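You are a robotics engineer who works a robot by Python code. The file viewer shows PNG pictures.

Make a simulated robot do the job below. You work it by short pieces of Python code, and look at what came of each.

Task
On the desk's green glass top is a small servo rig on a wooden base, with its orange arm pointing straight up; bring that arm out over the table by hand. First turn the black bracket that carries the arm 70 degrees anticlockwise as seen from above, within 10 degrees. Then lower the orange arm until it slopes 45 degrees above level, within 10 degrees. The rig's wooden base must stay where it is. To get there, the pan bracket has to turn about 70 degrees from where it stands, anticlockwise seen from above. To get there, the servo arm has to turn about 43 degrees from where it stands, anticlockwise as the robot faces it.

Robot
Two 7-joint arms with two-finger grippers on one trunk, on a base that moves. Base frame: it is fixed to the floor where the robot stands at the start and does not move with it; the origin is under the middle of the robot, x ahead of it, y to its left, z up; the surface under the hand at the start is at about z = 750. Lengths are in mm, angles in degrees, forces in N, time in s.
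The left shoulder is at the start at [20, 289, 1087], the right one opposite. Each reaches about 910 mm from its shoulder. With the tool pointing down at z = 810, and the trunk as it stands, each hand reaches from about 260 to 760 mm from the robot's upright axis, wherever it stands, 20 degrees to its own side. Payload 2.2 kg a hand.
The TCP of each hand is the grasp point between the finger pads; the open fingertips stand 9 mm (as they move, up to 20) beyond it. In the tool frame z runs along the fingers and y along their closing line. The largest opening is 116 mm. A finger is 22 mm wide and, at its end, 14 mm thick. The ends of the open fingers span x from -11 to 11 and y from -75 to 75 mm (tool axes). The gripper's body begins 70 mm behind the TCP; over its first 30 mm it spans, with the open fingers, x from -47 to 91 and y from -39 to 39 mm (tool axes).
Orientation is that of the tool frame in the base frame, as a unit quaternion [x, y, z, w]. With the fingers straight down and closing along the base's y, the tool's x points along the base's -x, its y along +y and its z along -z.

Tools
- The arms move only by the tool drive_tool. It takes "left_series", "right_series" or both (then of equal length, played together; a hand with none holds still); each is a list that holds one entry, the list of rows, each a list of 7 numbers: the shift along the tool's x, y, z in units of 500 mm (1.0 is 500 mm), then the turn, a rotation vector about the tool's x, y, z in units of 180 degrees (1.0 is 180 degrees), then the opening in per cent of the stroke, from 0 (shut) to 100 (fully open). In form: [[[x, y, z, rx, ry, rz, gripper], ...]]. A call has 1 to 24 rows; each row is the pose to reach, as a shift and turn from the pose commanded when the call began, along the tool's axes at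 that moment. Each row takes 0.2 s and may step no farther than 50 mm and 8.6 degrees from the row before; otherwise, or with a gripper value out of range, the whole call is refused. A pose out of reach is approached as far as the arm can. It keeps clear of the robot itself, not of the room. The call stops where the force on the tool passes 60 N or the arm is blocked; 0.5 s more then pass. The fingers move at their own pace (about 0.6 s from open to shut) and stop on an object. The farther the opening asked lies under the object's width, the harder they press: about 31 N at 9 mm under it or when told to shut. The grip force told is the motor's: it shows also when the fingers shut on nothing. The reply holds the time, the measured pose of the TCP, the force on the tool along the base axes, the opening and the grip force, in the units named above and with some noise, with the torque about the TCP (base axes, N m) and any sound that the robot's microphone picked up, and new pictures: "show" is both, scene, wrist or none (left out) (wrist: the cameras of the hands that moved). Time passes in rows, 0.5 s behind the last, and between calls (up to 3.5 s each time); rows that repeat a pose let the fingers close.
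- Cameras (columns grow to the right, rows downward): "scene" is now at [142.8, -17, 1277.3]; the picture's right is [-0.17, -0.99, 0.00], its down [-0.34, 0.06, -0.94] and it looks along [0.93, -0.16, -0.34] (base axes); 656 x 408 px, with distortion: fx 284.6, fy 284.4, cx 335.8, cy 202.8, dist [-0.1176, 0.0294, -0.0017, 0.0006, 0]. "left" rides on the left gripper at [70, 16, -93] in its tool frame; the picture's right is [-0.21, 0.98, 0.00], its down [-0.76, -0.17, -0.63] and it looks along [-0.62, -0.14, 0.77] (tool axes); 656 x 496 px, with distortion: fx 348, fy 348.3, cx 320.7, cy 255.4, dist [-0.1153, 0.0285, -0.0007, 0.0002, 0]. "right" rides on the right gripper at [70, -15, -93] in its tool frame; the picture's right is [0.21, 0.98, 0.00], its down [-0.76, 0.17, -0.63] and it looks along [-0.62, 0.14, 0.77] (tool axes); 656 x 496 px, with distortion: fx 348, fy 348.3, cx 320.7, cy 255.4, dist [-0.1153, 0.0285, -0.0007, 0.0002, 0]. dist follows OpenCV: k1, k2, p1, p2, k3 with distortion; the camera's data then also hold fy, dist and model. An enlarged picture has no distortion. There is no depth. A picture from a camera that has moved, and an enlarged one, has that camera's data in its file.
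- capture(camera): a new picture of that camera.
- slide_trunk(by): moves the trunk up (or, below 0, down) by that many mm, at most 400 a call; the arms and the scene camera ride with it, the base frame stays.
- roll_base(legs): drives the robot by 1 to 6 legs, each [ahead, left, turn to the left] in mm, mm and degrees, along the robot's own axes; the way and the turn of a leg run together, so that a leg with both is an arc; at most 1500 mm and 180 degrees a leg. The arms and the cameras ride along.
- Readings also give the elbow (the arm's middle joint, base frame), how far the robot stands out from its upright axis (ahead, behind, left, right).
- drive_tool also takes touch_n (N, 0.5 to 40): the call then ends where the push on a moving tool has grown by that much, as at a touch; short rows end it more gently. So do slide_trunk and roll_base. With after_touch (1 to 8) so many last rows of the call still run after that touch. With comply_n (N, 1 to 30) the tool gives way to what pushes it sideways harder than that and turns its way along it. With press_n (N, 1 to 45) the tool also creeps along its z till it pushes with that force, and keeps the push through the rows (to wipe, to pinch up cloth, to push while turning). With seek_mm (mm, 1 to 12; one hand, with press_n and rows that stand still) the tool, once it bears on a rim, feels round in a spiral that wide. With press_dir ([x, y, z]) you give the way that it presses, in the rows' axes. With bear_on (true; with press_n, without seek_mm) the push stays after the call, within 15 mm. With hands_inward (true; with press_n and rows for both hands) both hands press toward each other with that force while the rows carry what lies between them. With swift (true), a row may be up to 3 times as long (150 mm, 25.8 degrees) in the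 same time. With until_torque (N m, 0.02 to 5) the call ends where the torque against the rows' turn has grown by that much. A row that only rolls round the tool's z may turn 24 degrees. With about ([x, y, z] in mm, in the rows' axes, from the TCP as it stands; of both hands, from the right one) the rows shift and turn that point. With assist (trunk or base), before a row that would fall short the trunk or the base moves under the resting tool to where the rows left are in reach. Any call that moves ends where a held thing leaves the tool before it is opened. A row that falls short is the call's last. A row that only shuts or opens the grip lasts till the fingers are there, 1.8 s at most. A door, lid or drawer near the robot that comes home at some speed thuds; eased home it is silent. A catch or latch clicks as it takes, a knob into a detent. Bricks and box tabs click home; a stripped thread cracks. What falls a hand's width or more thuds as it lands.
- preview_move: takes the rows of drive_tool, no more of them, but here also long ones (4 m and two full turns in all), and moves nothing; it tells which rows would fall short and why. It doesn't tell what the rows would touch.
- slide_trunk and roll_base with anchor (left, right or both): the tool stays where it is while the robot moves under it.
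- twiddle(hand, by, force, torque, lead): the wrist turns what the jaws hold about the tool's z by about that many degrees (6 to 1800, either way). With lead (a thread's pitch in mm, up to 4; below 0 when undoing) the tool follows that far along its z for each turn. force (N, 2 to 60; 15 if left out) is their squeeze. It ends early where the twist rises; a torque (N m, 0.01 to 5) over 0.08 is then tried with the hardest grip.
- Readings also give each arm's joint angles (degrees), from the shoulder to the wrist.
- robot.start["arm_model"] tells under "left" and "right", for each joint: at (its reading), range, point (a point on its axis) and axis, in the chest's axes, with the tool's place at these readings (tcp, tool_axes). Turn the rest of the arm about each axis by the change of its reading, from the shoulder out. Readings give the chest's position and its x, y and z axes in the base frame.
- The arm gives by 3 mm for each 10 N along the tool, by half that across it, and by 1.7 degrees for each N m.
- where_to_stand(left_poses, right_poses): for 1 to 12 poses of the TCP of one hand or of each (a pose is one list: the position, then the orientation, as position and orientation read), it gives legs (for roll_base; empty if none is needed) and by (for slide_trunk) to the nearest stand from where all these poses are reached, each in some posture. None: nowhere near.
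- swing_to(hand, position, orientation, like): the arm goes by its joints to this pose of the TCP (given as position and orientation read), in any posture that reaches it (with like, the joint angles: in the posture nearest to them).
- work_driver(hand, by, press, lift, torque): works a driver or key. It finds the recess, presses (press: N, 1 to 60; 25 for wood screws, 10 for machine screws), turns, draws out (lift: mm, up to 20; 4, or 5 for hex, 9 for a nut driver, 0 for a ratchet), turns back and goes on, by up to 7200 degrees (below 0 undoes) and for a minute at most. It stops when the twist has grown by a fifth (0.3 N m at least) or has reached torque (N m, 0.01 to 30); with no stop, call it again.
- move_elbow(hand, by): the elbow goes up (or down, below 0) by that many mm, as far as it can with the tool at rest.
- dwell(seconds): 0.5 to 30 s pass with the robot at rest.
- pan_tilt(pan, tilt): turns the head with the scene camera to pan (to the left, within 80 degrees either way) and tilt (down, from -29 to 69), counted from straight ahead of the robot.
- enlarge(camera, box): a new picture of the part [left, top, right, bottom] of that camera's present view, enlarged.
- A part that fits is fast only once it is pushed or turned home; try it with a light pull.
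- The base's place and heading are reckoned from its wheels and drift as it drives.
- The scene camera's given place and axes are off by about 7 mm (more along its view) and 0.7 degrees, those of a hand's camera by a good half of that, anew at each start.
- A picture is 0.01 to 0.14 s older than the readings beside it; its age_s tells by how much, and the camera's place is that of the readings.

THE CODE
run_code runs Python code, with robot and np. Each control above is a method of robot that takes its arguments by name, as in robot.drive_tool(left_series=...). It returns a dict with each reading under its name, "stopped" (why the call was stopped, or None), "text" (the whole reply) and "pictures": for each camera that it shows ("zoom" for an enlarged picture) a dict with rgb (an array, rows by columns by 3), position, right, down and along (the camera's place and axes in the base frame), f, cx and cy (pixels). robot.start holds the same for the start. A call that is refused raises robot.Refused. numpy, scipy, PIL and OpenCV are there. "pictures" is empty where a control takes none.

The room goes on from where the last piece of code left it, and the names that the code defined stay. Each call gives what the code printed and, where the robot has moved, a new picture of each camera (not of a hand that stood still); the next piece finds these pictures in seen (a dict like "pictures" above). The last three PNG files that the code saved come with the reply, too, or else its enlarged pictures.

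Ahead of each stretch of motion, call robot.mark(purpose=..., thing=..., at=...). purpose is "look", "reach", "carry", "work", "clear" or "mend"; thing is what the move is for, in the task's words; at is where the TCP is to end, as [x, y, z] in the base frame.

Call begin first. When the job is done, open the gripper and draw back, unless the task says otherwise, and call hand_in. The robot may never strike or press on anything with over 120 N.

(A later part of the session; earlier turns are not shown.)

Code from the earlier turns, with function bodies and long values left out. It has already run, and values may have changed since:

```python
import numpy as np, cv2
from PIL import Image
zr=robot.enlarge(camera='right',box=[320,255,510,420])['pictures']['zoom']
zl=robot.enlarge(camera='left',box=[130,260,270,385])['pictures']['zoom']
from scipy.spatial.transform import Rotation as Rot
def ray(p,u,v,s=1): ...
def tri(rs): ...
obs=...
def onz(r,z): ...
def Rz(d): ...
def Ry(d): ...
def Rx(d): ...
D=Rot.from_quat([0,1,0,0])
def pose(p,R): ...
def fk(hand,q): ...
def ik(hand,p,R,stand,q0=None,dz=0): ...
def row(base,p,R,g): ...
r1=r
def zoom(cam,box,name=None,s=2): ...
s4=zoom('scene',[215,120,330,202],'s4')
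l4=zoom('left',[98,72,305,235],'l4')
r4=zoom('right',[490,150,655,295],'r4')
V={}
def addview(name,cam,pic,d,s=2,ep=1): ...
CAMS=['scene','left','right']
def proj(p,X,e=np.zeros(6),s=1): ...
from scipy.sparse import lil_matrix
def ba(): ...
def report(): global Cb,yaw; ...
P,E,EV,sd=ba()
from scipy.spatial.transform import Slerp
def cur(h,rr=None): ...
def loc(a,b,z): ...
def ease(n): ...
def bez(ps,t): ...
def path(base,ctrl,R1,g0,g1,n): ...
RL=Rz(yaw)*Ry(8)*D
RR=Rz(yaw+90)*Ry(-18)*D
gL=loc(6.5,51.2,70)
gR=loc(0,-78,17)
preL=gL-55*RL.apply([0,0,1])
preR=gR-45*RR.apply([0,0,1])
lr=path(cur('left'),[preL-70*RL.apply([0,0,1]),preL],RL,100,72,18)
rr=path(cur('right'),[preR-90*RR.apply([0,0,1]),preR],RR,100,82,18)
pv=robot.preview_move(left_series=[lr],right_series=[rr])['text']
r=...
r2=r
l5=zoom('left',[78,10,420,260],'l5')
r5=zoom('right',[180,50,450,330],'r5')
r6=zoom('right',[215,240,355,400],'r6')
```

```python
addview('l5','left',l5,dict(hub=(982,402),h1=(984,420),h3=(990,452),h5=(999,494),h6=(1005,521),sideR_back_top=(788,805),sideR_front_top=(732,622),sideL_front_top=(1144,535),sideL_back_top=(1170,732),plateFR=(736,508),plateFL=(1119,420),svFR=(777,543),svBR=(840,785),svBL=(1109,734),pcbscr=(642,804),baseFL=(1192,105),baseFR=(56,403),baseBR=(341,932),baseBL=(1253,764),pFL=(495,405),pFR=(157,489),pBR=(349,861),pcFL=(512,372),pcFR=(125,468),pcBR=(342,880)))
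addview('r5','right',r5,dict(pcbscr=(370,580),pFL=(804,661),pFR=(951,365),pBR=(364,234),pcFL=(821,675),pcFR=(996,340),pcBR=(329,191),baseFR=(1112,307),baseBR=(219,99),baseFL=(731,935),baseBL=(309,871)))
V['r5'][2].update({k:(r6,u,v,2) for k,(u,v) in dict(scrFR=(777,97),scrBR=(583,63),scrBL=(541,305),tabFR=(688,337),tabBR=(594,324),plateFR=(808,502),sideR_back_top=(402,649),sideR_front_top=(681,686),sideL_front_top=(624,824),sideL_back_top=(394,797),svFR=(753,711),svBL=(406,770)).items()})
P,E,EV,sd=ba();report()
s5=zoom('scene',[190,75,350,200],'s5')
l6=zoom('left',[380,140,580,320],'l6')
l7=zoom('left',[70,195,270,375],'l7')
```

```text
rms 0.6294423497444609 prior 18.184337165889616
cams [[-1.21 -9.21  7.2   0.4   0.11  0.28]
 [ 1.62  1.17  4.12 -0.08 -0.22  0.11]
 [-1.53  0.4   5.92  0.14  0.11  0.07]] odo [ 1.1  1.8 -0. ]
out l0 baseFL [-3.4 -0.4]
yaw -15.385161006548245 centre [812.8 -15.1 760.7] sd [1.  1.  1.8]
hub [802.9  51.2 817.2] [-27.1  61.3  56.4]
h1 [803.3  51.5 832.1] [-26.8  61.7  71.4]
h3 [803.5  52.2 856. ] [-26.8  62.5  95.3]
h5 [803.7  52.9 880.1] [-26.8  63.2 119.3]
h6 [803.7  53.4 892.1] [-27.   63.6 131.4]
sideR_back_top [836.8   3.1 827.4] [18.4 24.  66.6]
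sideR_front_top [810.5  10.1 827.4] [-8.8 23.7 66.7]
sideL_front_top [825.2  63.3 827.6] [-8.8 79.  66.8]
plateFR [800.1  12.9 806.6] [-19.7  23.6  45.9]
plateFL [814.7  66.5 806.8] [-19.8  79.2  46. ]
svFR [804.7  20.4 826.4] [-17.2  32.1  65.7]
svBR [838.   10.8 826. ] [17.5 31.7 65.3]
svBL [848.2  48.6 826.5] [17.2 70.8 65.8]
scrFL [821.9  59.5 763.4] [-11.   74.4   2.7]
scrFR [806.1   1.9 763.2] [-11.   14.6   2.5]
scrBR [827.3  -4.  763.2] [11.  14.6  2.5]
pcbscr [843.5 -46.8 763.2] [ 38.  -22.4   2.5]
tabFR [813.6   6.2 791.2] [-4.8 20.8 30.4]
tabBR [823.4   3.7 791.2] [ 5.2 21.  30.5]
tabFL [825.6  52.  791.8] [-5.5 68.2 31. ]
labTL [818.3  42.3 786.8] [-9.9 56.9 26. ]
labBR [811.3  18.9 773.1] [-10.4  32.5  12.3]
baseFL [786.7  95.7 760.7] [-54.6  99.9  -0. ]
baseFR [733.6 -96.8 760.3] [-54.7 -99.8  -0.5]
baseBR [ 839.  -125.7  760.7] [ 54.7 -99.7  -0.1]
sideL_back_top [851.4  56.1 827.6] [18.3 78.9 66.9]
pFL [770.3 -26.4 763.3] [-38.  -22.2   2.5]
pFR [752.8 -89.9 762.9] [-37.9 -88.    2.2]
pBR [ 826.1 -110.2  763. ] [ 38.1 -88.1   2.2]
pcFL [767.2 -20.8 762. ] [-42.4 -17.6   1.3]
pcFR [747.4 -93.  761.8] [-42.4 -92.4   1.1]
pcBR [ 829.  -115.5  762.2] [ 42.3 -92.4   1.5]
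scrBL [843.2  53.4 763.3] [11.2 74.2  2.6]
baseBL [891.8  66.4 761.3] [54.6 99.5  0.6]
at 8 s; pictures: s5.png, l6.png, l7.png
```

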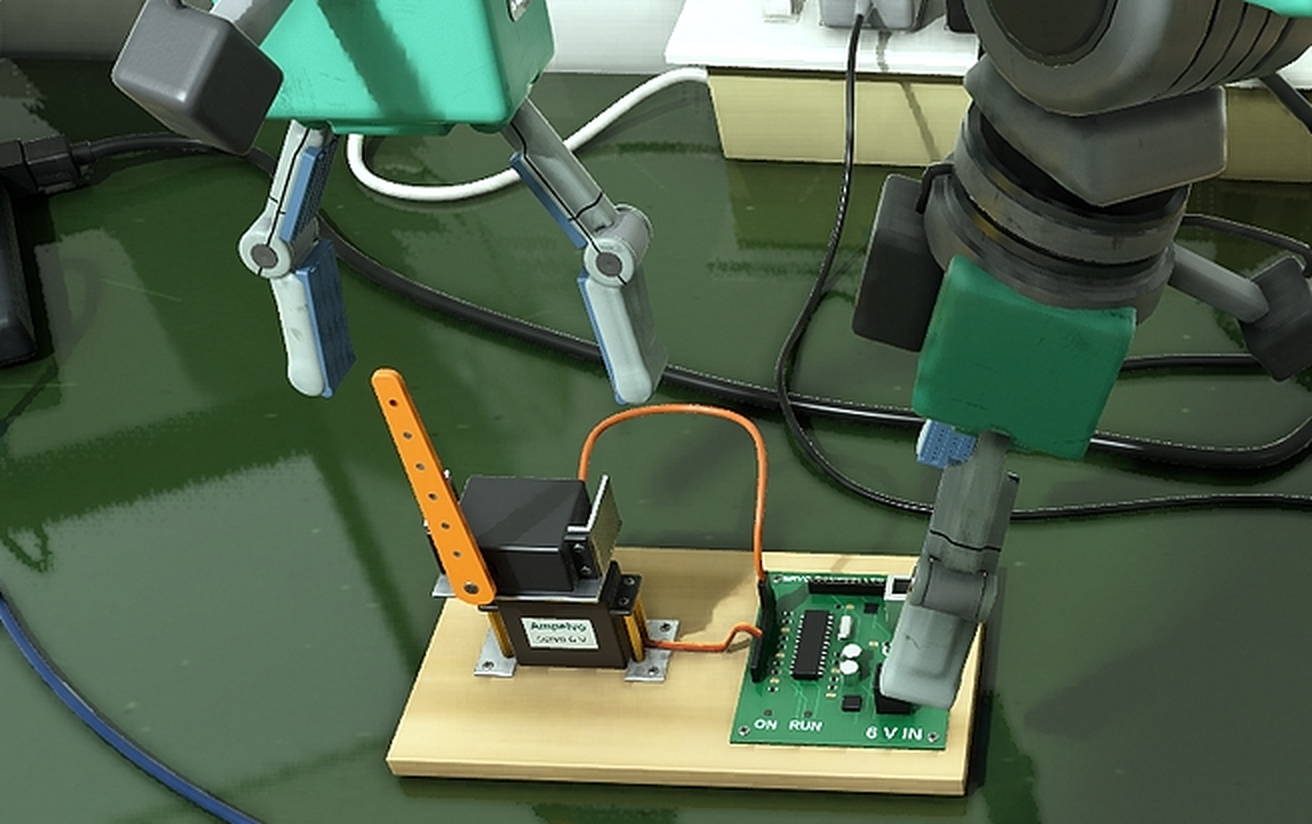

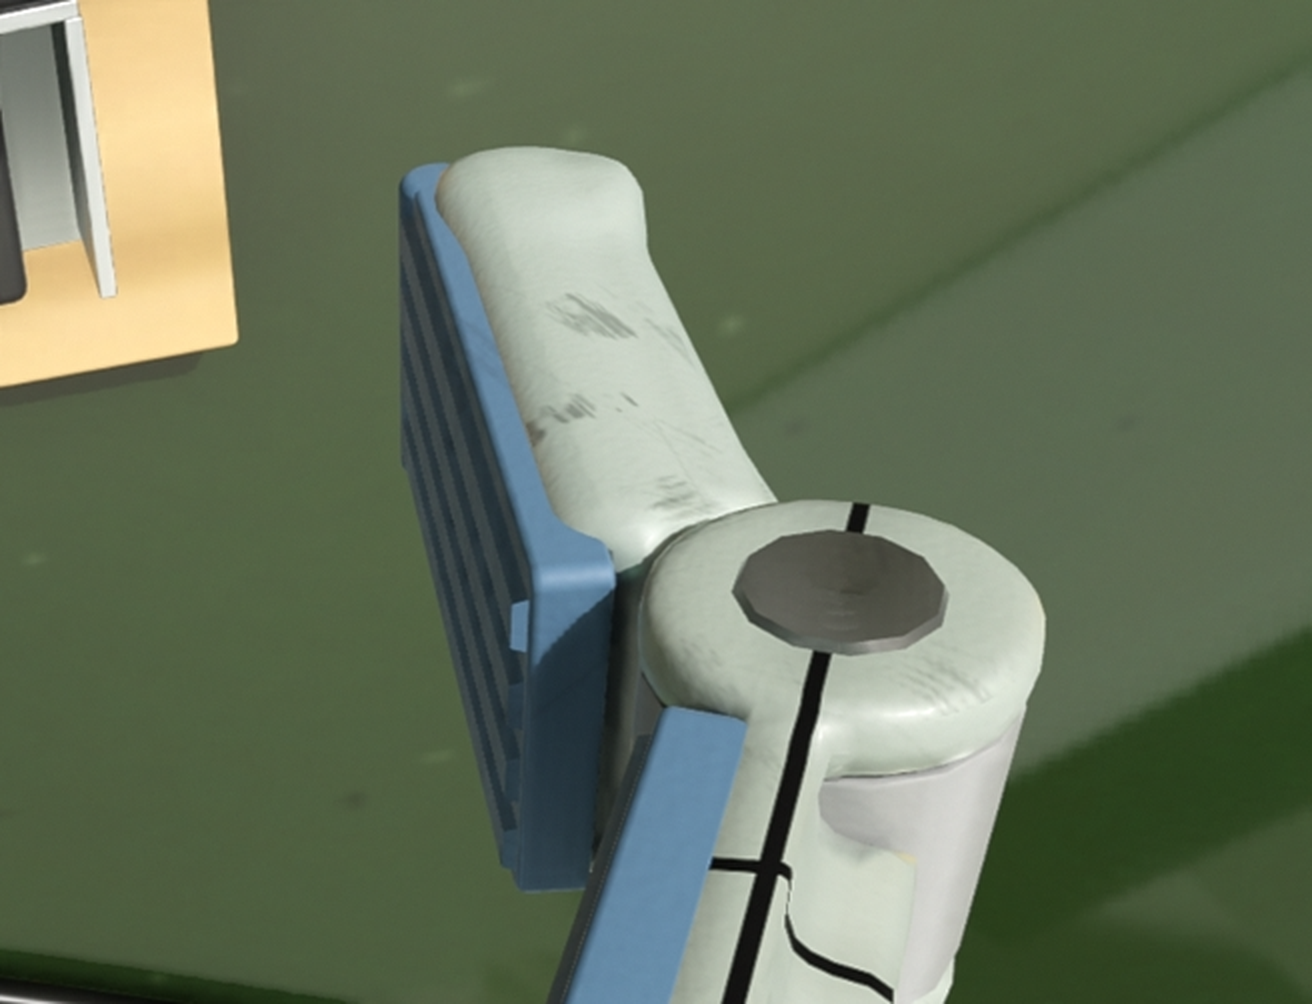

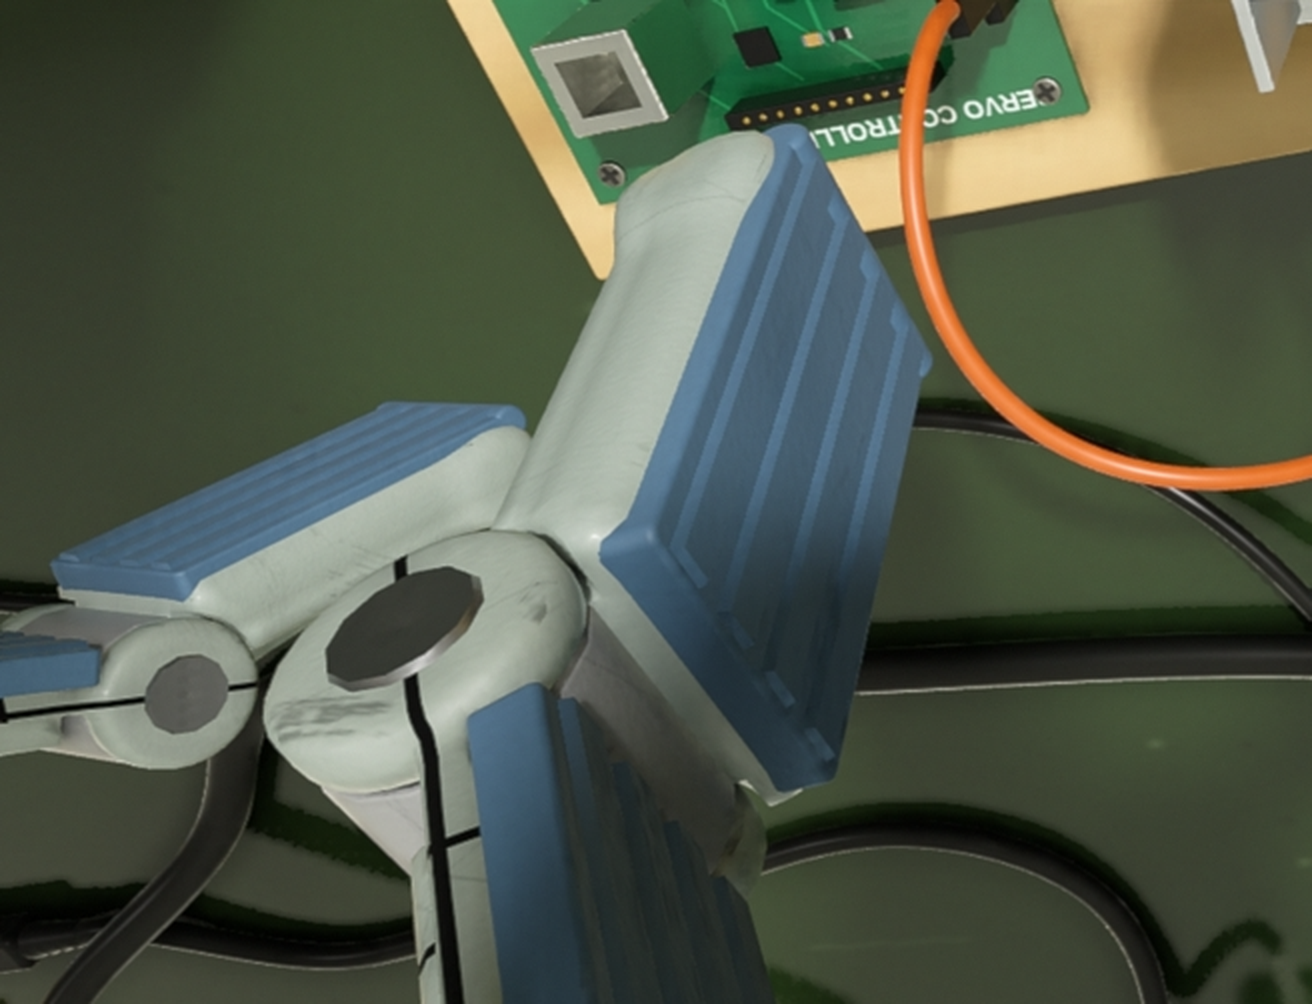

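```python
def rayc(p,u,v,s,e):
    o,d=ray(p,u,v,s);Rc=np.array([p['right'],p['down'],p['along']])
    return o+Rc.T@e[:3],Rc.T@Rot.from_rotvec(np.radians(e[3:])).apply(Rc@d)
def intool(h,X,rr=None):
    p,R=cur(h,rr);return R.inv().apply(X-p)
def inloc(X): return Rz(-yaw).apply(np.array(X)-Cb)
addview('s5','scene',s5,dict(hub=(471,588),h1=(458,554),h3=(433,496),h5=(407,435),h6=(393,403),scrFL=(488,665),scrFR=(653,671),scrBR=(665,626),pcbscr=(777,579),pFL=(743,730),pFR=(933,736),baseFL=(386,759),baseFR=(964,779)))
P,E,EV,sd=ba()
for n,a,b in (('pin+',(s5,265,257),(l6,840,587)),('pin-',(s5,608,264),(l7,401,624)),('tip+',(s5,329,396),(l6,402,178)),('tip+far',(s5,356,362),(l6,403,465)),('tip-',(s5,616,402),(l7,803,130))):
    X,e=tri([rayc(*a,2,EV['s5']),rayc(*b,2,EV['l5'])]);print(n,intool('left',X),e)
def onplane(h,ry,ax,val):
    p,R=cur(h);o=R.inv().apply(ry[0]-p);d=R.inv().apply(ry[1]);return o+d*(val-o[ax])/d[ax]
for e in (EV['l5'],np.zeros(6)):
    print('left',[onplane('left',rayc(*a,2,e),1,y) for a,y in (((l6,402,178),41.3),((l6,403,465),41.3),((l7,803,130),-41.3),((l7,932,365),-41.3))])
for e in (EV['r5'],np.zeros(6)):
    print('right',[onplane('right',rayc(*a,2,e),1,y) for a,y in (((r5,187,410),-47),((r5,197,608),-47),((r5,1201,617),47),((r5,1112,775),47))])
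print('right back finger tip by left cam + right cam',[ (intool('right',t[0]),inloc(t[0]),t[1]) for t in [tri([rayc(l7,385,403,2,EV['l5']),rayc(r5,187,410,2,EV['r5'])]),tri([rayc(l7,520,407,2,EV['l5']),rayc(r5,197,608,2,EV['r5'])])]])
print(inloc(cur('left')[0]),inloc(cur('right')[0]))
print('arm tip',inloc(tri([rayc(s4,193,101,2,EV['s4']),rayc(l5,1015,577,2,EV['l5']),rayc(l4,802,657,2,EV['l4'])])[0]))
```

```text
rms 0.6158093806209174 prior 18.469464286338486
cams [[-0.99 -9.19  6.98  0.42  0.1   0.29]
 [ 1.72  1.22  4.1  -0.08 -0.23  0.11]
 [-1.6   0.39  5.89  0.14  0.11  0.07]] odo [ 1.2  1.7 -0. ]
out l0 baseFL [-3.5 -0.3]
pin+ [ 11.9  50.1 -30.8] [0.4 0.4]
pin- [ 11.2 -50.  -30. ] [0.1 0.1]
tip+ [ 9.7 45.2 15.5] [0.5 0.5]
tip+far [-12.9  45.   16.3] [0.3 0.3]
tip- [  9.5 -43.8  15.7] [0.3 0.3]
left [array([16.6, 41.3,  1.6]), array([-2.6, 41.3,  1.8]), array([ 11.5, -41.3,  11.2]), array([ -9.4, -41.3,  11.1])]
left [array([19.3, 41.3,  2.1]), array([-0.2, 41.3,  2. ]), array([ 15.9, -41.3,   8.1]), array([ -4.8, -41.3,   8.2])]
right [array([ 17.6, -47. ,   2.6]), array([ -2.4, -47. ,   3. ]), array([14.9, 47. ,  6.4]), array([-5.2, 47. ,  5.6])]
right [array([ 21.2, -47. ,  -1.2]), array([  0.9, -47. ,  -0.8]), array([19.4, 47. ,  1.1]), array([-0.6, 47. ,  0.3])]
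right back finger tip by left cam + right cam [(array([ 11.5, -50.7,  14.5]), array([ 44.5, -99.3,  48.2]), array([0.2, 0.2])), (array([-11.2, -50.9,  15. ]), array([ 44.8, -77.5,  54.6]), array([0., 0.]))]
[  5.8  48.7 131.2] [ -6.2 -92.7  65.4]
arm tip [-24.4  64.  139.7]
at 8 s; pictures: none, as the robot has not moved
```

```python
d=P['baseFL']-P['baseFR']+P['baseBL']-P['baseBR'];yaw=np.degrees(np.arctan2(d[1],d[0]))-90
Cb=np.mean([P[k] for k in('baseFL','baseFR','baseBL','baseBR')],0)
RL=Rz(yaw)*Ry(8)*D; RR=Rz(yaw+90)*Ry(-18)*D
gL=loc(6,51.3,70.5); gR=loc(0,-77,21.5)
lr=path(cur('left'),[gL-20*RL.apply([0,0,1]),gL],RL,72,62,7)
rr=path(cur('right'),[gR-20*RR.apply([0,0,1]),gR],RR,82,73,7)
pv=robot.preview_move(left_series=[lr],right_series=[rr])['text'];print(pv)
def brief(r):
    print('t',r['time'],'stopped',r['stopped'])
    for h in ('left','right'):
        p,R=cur(h,r);print(h,p,'loc',inloc(p),'ypr',(Rz(-yaw)*R*D.inv()).as_euler('ZYX',degrees=True),'F',r[h+'_wrist_force'],'M',r[h+'_moment'],'w',r[h+'_width'],r[h+'_gripper_force'])
    print([l for l in r['text'].split('\n') if not l.startswith(('left_','right_','time','trunk','robot x','stands','chest','head'))])
if 'every row' in pv:
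    robot.mark(purpose='reach',thing="the black bracket (left hand) and the rig's wooden base (right hand)",at=[float(x) for x in gL])
    r=robot.drive_tool(left_series=[lr],right_series=[rr]);brief(r)
    if not r['stopped'] and np.linalg.norm(r['left_wrist_force'])<3 and abs(inloc(cur('right')[0])[0])<2.2:
        robot.mark(purpose='work',thing="steady the rig's wooden base",at=[float(x) for x in loc(0,-77,18)])
        r=robot.drive_tool(right_series=[[[0,0,0,0,0,0,73]]*5],press_n=12,press_dir=[float(x) for x in cur('right')[1].inv().apply([0,0,-1])],bear_on=True);brief(r)
```

```text
every row is in reach
t 10.0 stopped None
left [835.1  33.5 831. ] loc [ 8.6 52.8 70.3] ypr [-0.3  8.  -0.2] F [0.5, -0.4, 0.0] M [-0.01, -0.02, -0.02] w 70.6 0.3
right [792.4 -87.8 780.3] loc [ -0.4 -75.5  19.6] ypr [ 90.  -18.4   0.4] F [-0.1, 0.2, 0.2] M [0.02, 0.03, -0.02] w 85.0 0.1
["left joints allow a turn about the tool's z of: [210.0, -100.0]", "right joints allow a turn about the tool's z of: [150.0, -140.0]"]
t 11.2 stopped None
left [835.2  33.7 830.5] loc [ 8.6 53.  69.8] ypr [-0.3  8.  -0.2] F [-0.2, -0.4, 0.1] M [0.0, 0.02, 0.02] w 70.6 0.1
right [792.9 -88.  780. ] loc [  0.1 -75.6  19.3] ypr [ 90.1 -18.5   0.1] F [-0.3, 0.3, 11.0] M [-0.04, 0.07, 0.05] w 84.3 1.4
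["right joints allow a turn about the tool's z of: [150.0, -140.0]"]
at 11 s; pictures: scene, right, left
```

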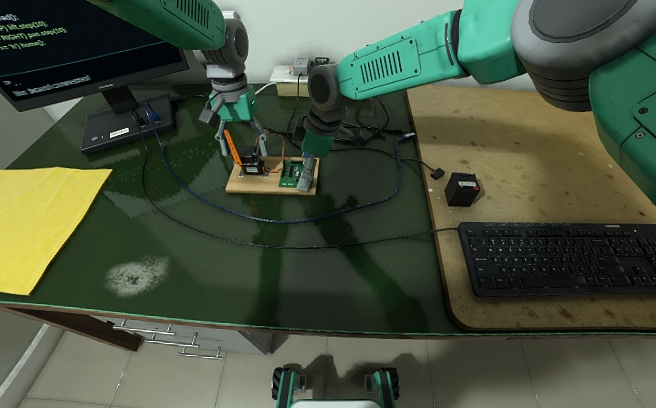

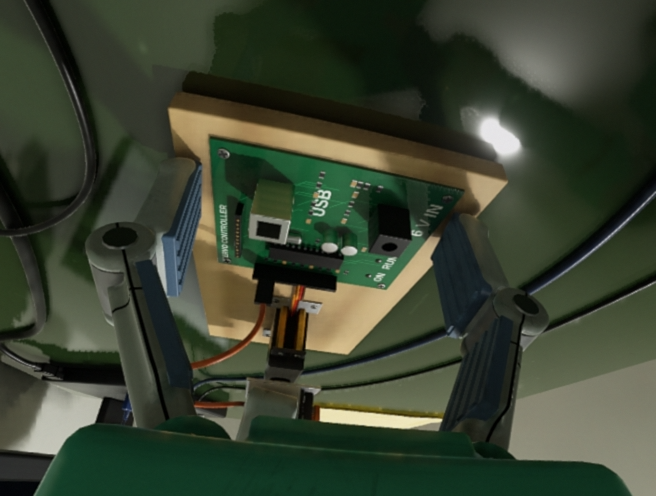

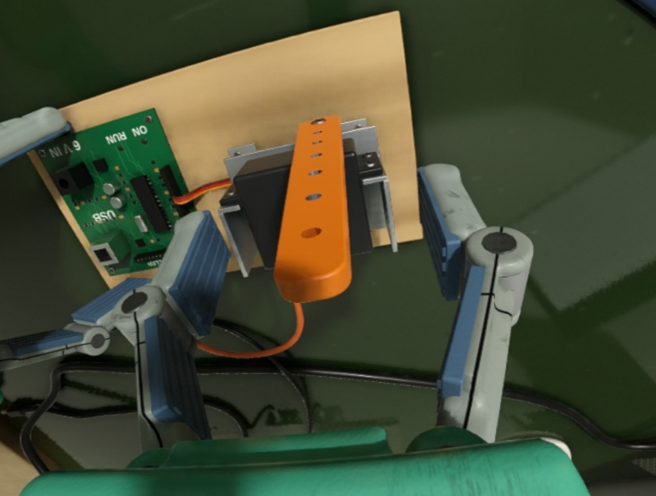

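```python
r3=r
def tcp_from_cam(h,z):
    Rc=np.array([z['right'],z['down'],z['along']]).T;S0=robot.start['pictures'][h];p0,R0=cur(h,robot.start)
    M=R0.as_matrix().T@np.array([S0['right'],S0['down'],S0['along']]).T
    R=Rot.from_matrix(Rc@M.T);return z['position']-R.apply([70,16 if h=='left' else -15,-93]),R
print('start',tcp_from_cam('left',zl)[0],robot.start['left_position'],tcp_from_cam('right',zr)[0],robot.start['right_position'])
print('r1',tcp_from_cam('left',l4)[0],r1['left_position'],tcp_from_cam('right',r4)[0],r1['right_position'])
print('r2',tcp_from_cam('left',l5)[0],r2['left_position'],tcp_from_cam('right',r5)[0],r2['right_position'])
s8=zoom('scene',[200,105,335,200],'s8')
l8=zoom('left',[130,90,480,330],'l8')
r8=zoom('right',[240,340,335,420],None)
Image.fromarray((255*(r8['rgb']/255.)**0.55).astype(np.uint8)).resize((1312,1004),Image.LANCZOS).save('r8.png')
print('r3',tcp_from_cam('left',l8)[0],r3['left_position'],tcp_from_cam('right',r8)[0],r3['right_position'])
for n,z,c in (('l8',l8,'left'),('r8',r8,'right'),('s8',s8,'scene')):
    print(n,{k:tuple(np.round(proj(z,X,E[c],2)).astype(int).tolist()) for k,X in P.items()})
```

```text
start [ 536.3  288.9 1045.1] [537.9, 287.8, 1044.4] [ 501.4 -218.1 1024.3] [501.1, -217.9, 1021.9]
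r1 [ 795.3  139.3 1044.5] [797.1, 140.5, 1043.8] [ 649.9 -346.7 1022.7] [650.8, -346.7, 1023.6]
r2 [831.9  30.6 891.2] [831.3, 30.3, 891.9] [ 782.8 -104.2  828.1] [782.2, -102.9, 826.1]
r3 [834.   33.1 832.9] [835.2, 33.7, 830.5] [794.6 -89.1 782.2] [792.9, -88.0, 780.0]
l8 {'hub': (718, 180), 'h1': (716, 217), 'h3': (713, 297), 'h5': (708, 436), 'h6': (703, 553), 'sideR_back_top': (460, 737), 'sideR_front_top': (360, 499), 'sideL_front_top': (961, 376), 'plateFR': (378, 321), 'plateFL': (922, 196), 'svFR': (417, 390), 'svBR': (531, 710), 'svBL': (910, 644), 'scrFL': (859, 210), 'scrFR': (426, 308), 'scrBR': (477, 457), 'pcbscr': (314, 657), 'tabFR': (436, 412), 'tabBR': (465, 488), 'tabFL': (828, 323), 'labTL': (723, 294), 'labBR': (540, 303), 'baseFL': (1021, -252), 'baseFR': (-479, 165), 'baseBR': (-46, 803), 'sideL_back_top': (996, 645), 'pFL': (89, 165), 'pFR': (-339, 275), 'pBR': (-45, 724), 'pcFL': (109, 119), 'pcFR': (-381, 248), 'pcBR': (-52, 746), 'scrBL': (884, 373), 'baseBL': (1089, 604)}
r8 {'hub': (1040, 980), 'h1': (1013, 1313), 'h3': (971, 1905), 'h5': (926, 2581), 'h6': (903, 2958), 'sideR_back_top': (120, 1036), 'sideR_front_top': (778, 1101), 'sideL_front_top': (621, 1203), 'plateFR': (1065, 604), 'plateFL': (861, 801), 'svFR': (941, 1111), 'svBR': (144, 1023), 'svBL': (131, 1119), 'scrFL': (798, 1), 'scrFR': (987, -395), 'scrBR': (534, -462), 'pcbscr': (-55, -949), 'tabFR': (783, 201), 'tabBR': (564, 175), 'tabFL': (665, 451), 'labTL': (784, 317), 'labBR': (895, -78), 'baseFL': (1382, 167), 'baseFR': (3375, -1929), 'baseBR': (-818, -2834), 'sideL_back_top': (103, 1155), 'pFL': (1786, -647), 'pFR': (2595, -1687), 'pBR': (-105, -2241), 'pcFL': (1846, -609), 'pcFR': (2817, -1790), 'pcBR': (-276, -2428), 'scrBL': (433, -51), 'baseBL': (-276, -43)}
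s8 {'hub': (424, 508), 'h1': (405, 462), 'h3': (374, 385), 'h5': (339, 304), 'h6': (321, 261), 'sideR_back_top': (603, 358), 'sideR_front_top': (581, 430), 'sideL_front_top': (361, 424), 'plateFR': (591, 522), 'plateFL': (372, 515), 'svFR': (541, 456), 'svBR': (574, 364), 'svBL': (421, 359), 'scrFL': (446, 610), 'scrFR': (666, 617), 'scrBR': (682, 559), 'pcbscr': (831, 495), 'tabFR': (627, 525), 'tabBR': (634, 498), 'tabFL': (446, 520), 'labTL': (489, 547), 'labBR': (593, 588), 'baseFL': (309, 737), 'baseFR': (1078, 762), 'baseBR': (1111, 468), 'sideL_back_top': (390, 352), 'pFL': (786, 697), 'pFR': (1038, 705), 'pBR': (1064, 502), 'pcFL': (767, 712), 'pcFR': (1054, 721), 'pcBR': (1081, 493), 'scrBL': (467, 552), 'baseBL': (418, 447)}
at 11 s; pictures: s8.png, l8.png, r8.png
```

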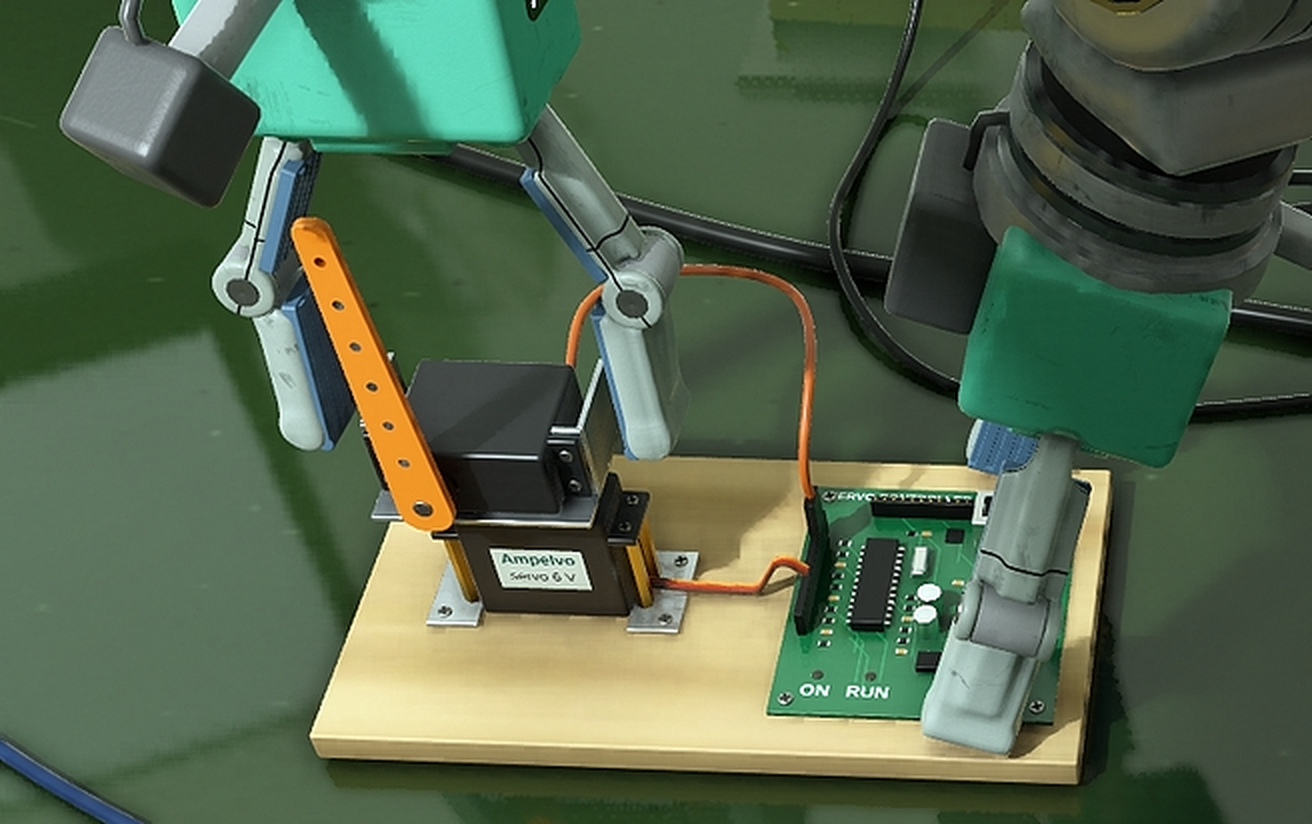

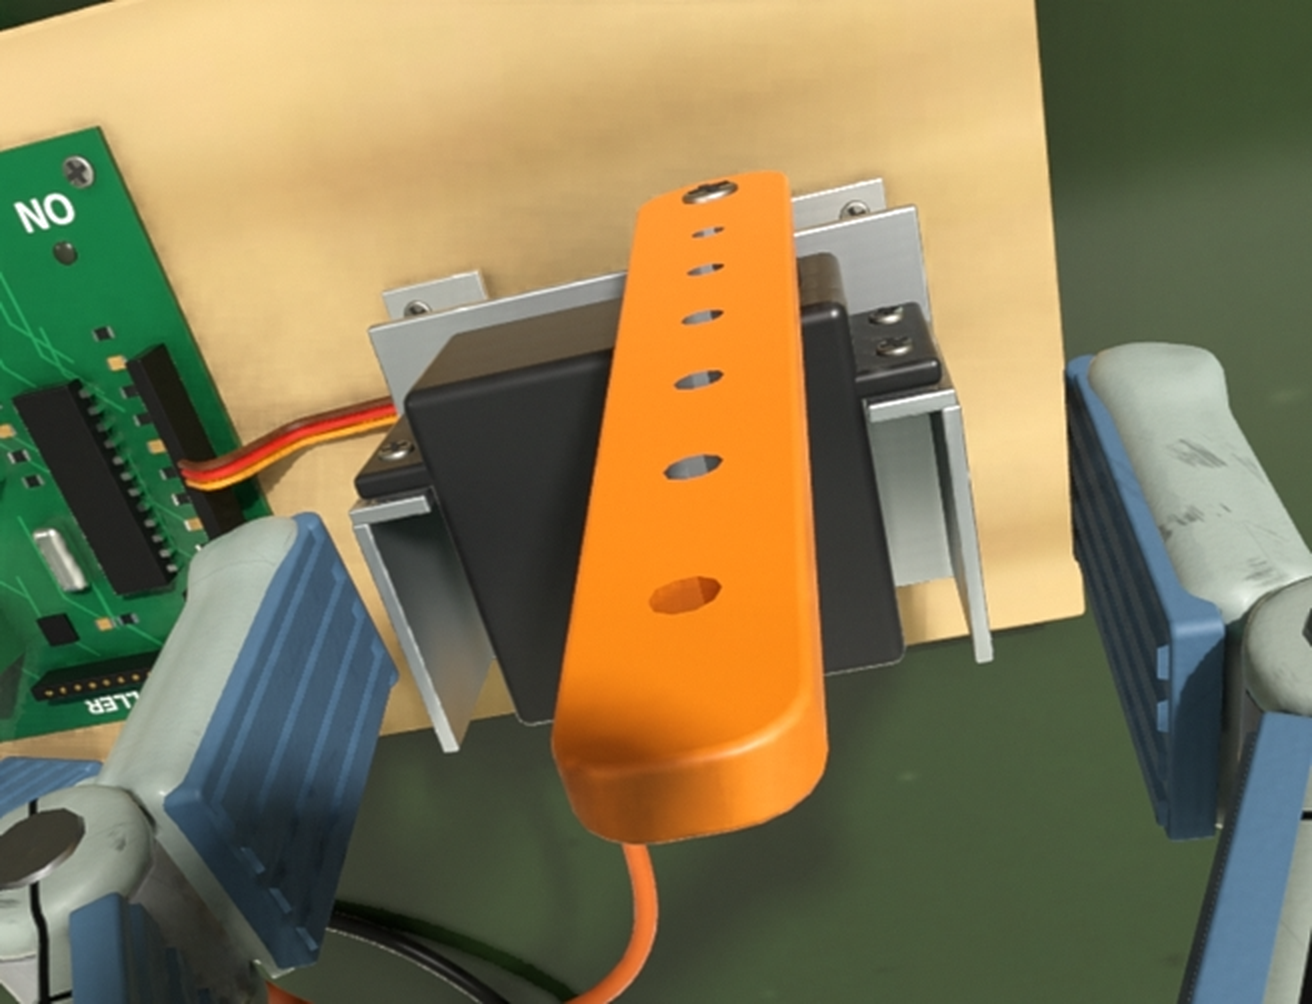

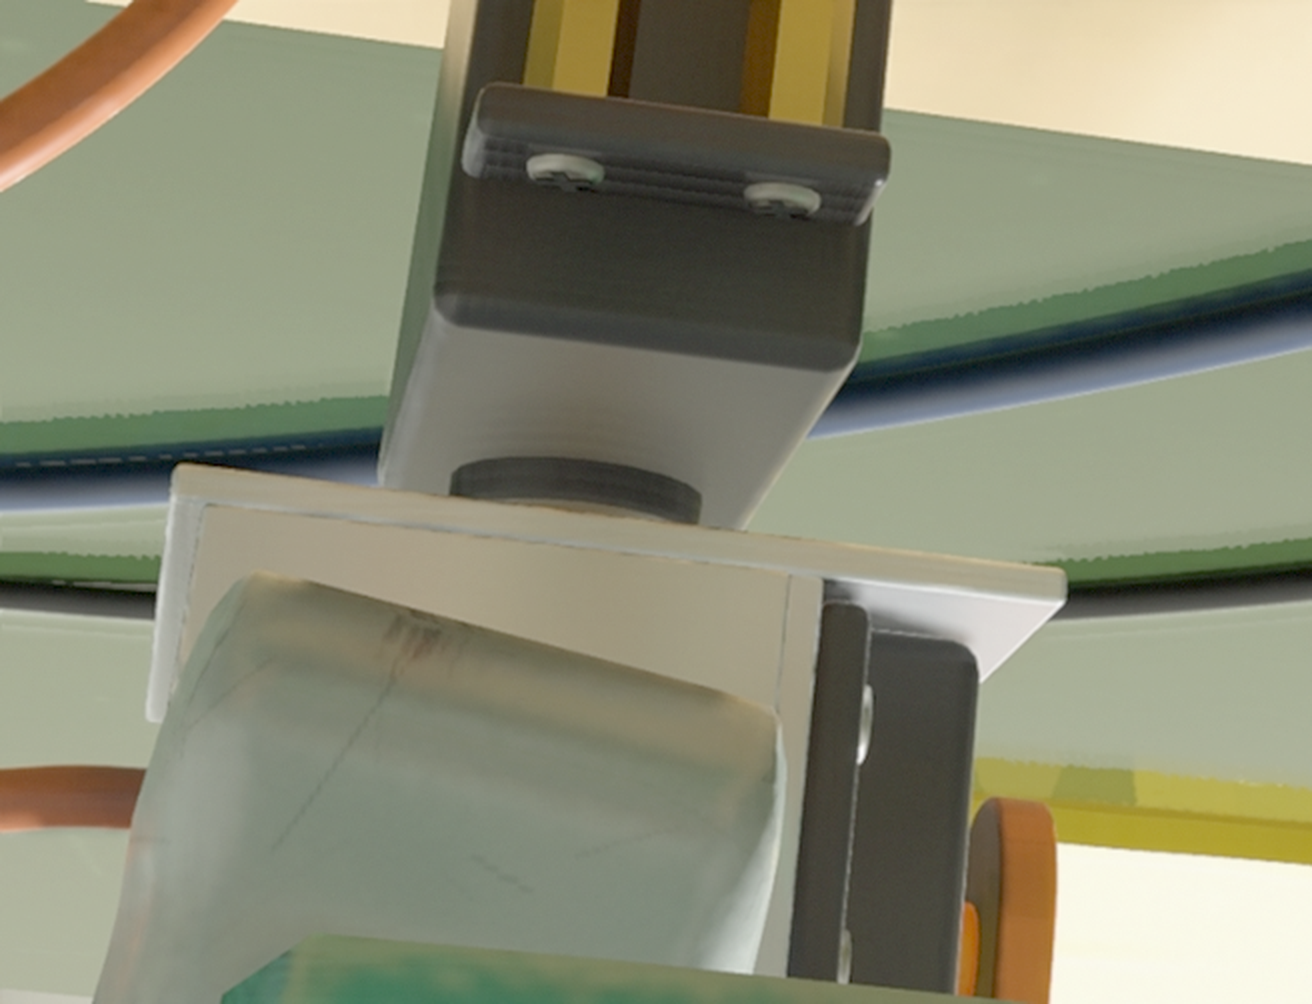

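```python
addview('l8','left',l8,dict(hub=(710,191),h1=(708,232),h3=(702,317),h5=(693,466),h6=(685,595),sideR_back_top=(443,753),sideR_front_top=(351,511),sideL_front_top=(954,391),sideL_back_top=(993,660),plateFR=(369,328),plateFL=(916,206),svFR=(410,402),svBR=(523,723),svBL=(903,659),pFL=(77,172),pcFL=(99,127),baseBL=(1084,613)))
addview('r8','right',r8,dict(tabFR=(781,207),tabBR=(565,178),plateFR=(1066,602)))
addview('s8','scene',s8,dict(hub=(422,509),h1=(404,463),h3=(372,387),h5=(338,305),h6=(319,262),scrFL=(445,611),scrFR=(665,619),scrBR=(681,560),pcbscr=(830,496),pFL=(785,698),pFR=(1037,707),baseFL=(310,738),baseFR=(1078,764),baseBR=(1111,470)))
P,E,EV,sd=ba()
d=P['baseFL']-P['baseFR']+P['baseBL']-P['baseBR'];yaw=np.degrees(np.arctan2(d[1],d[0]))-90
Cb=np.mean([P[k] for k in('baseFL','baseFR','baseBL','baseBR')],0);print(Cb,yaw)
def locplane(ry,ax,val):
    o=inloc(ry[0]);d=Rz(-yaw).apply(ry[1]);return o+d*(val-o[ax])/d[ax]
e=locplane(rayc(r8,640,350,2,EV['r8']),1,25.0);print('edge',e)
for zt in (e[2],e[2]+0.3):
    print([locplane(rayc(r8,u,v,2,EV['r8']),2,zt) for u,v in ((580,457),(452,478),(702,502),(380,480),(748,526))])
print({k:inloc(P[k]) for k in ('hub','h6','sideR_back_top','sideR_front_top','sideL_back_top','sideL_front_top','scrFL','scrFR')})
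for n,a,b in (('tip+',(s8,328,450),(l8,1067,366)),('tip-',(s8,624,457),(l8,314,516))):
    X,e=tri([rayc(*a,2,EV['s8']),rayc(*b,2,EV['l8'])]);print(n,intool('left',X),inloc(X),e)
pins=[onplane('left',rayc(s8,u,v,2,EV['s8']),0,11.5) for u,v in((242,293),(630,303))];print(pins,inloc(cur('left')[0]))
```

```text
rms 0.6332766709381505 prior 27.225599883157834
cams [[-0.99 -9.35  6.97  0.46  0.13  0.25]
 [ 1.69  0.75  4.21 -0.16 -0.27  0.08]
 [-1.4   0.78  5.33  0.12  0.08  0.03]] odo [1.  1.2 0. ]
out s0 svFR [-2.6  1.6]
out l0 baseFL [-3.8 -0.4]
out l8 sideR_back_top [ 2.9 -1. ]
[812.6 -15.5 761.6] -15.389547648271062
edge [ 0.5 25.  36.6]
[array([ 0.8, 47. , 36.6]), array([ 6.6, 54.8, 36.6]), array([-6.3, 53.6, 36.6]), array([10.1, 57.2, 36.6]), array([-9.3, 57.9, 36.6])]
[array([ 0.9, 45.7, 36.9]), array([ 6.6, 53.5, 36.9]), array([-6.1, 52.3, 36.9]), array([10.2, 55.8, 36.9]), array([-9.1, 56.5, 36.9])]
{'hub': array([-27.1,  61.5,  56.3]), 'h6': array([-27. ,  63.8, 131.2]), 'sideR_back_top': array([18.2, 23.9, 66.7]), 'sideR_front_top': array([-8.9, 23.9, 66.5]), 'sideL_back_top': array([18.3, 79.1, 66.8]), 'sideL_front_top': array([-8.8, 79. , 66.7]), 'scrFL': array([-11. ,  74.4,   2.6]), 'scrFR': array([-11. ,  14.7,   2.4])}
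tip+ [12.2 37.4 15.3] [-5.3 90.8 55.3] [0.7 0.7]
tip- [ 12.4 -37.8  14.7] [-5.8 15.6 56.1] [0.4 0.4]
[array([ 11.5,  47.4, -28.5]), array([ 11.5, -46.8, -28.7])] [ 8.7 53.5 68.9]
at 11 s; pictures: none, as the robot has not moved
```

```python
AX=loc(0,54.5,70)
b=cur('left');g=b[0]+Rz(yaw).apply([-0.5,-1.8,-1.0])
def arc(base,c,axis,ang,gr,n):
    out=[]
    for t in ease(n):
        Q=Rot.from_rotvec(np.array(axis)*np.radians(ang*t));out.append(row(base,c+Q.apply(base[0]-c),Q*base[1],gr))
    return out
print(robot.preview_move(left_series=[arc(b,AX,[0,0,1],70,41,15)])['text'])
robot.mark(purpose='reach',thing='the black bracket',at=[float(x) for x in g])
r=robot.drive_tool(left_series=[[row(b,g,b[1],o) for o in (54,47,41,41)]]);brief(r)
```

```text
every row is in reach
t 12.5 stopped None
left [834.2  32.8 829.8] loc [ 8.  52.3 68.2] ypr [-0.3  8.   0.3] F [1.8, 1.3, 0.3] M [0.03, 0.02, -0.03] w 53.7 29.5
right [792.6 -89.2 779.3] loc [  0.2 -76.3  17.7] ypr [ 90.1 -18.5   0.1] F [-0.7, -1.0, 11.8] M [-0.06, 0.06, 0.05] w 84.3 1.9
["left joints allow a turn about the tool's z of: [210.0, -100.0]"]
at 13 s; pictures: scene, left
```

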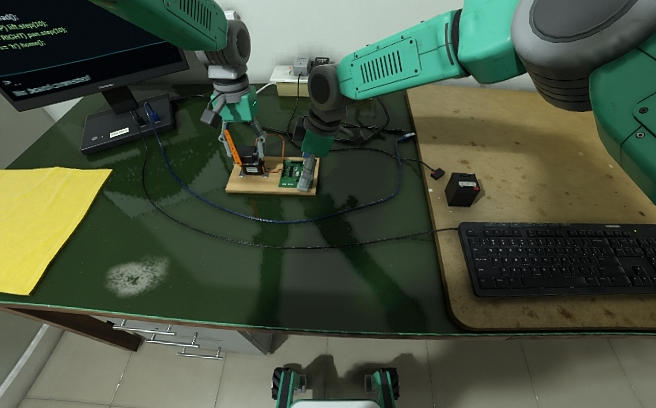

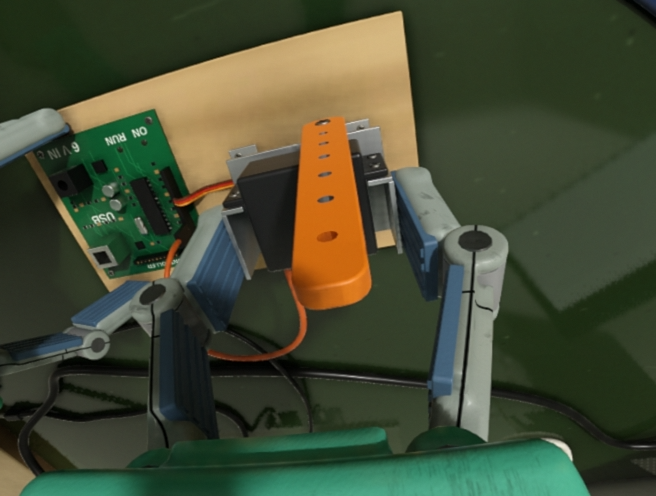

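```python
b=cur('left');AX=loc(0,54.8,70)
rows=arc(b,AX,[0,0,1],70.5,41,20)
robot.mark(purpose='work',thing='turn the black bracket 70 degrees anticlockwise',at=[float(x) for x in AX+Rz(70.5).apply(b[0]-AX)])
r=robot.drive_tool(left_series=[rows],until_torque=0.9);brief(r)
s9=zoom('scene',[200,105,335,200],'s9')
l9=zoom('left',[130,60,520,360],'l9')
r9=zoom('right',[200,280,380,425],'r9')
```

```text
t 16.7 stopped None
left [834.1  42.8 830.1] loc [ 5.2 61.9 68.5] ypr [70.2  8.   0.3] F [1.5, 1.5, 0.7] M [0.03, -0.1, -0.03] w 53.7 29.3
right [792.5 -89.1 779.2] loc [  0.1 -76.3  17.6] ypr [ 90.3 -18.2  -0. ] F [-1.2, 0.5, 13.7] M [-0.07, 0.13, 0.11] w 84.9 2.2
["left joints allow a turn about the tool's z of: [280.0, -70.0]"]
at 17 s; pictures: scene, left, s9.png, l9.png, r9.png
```

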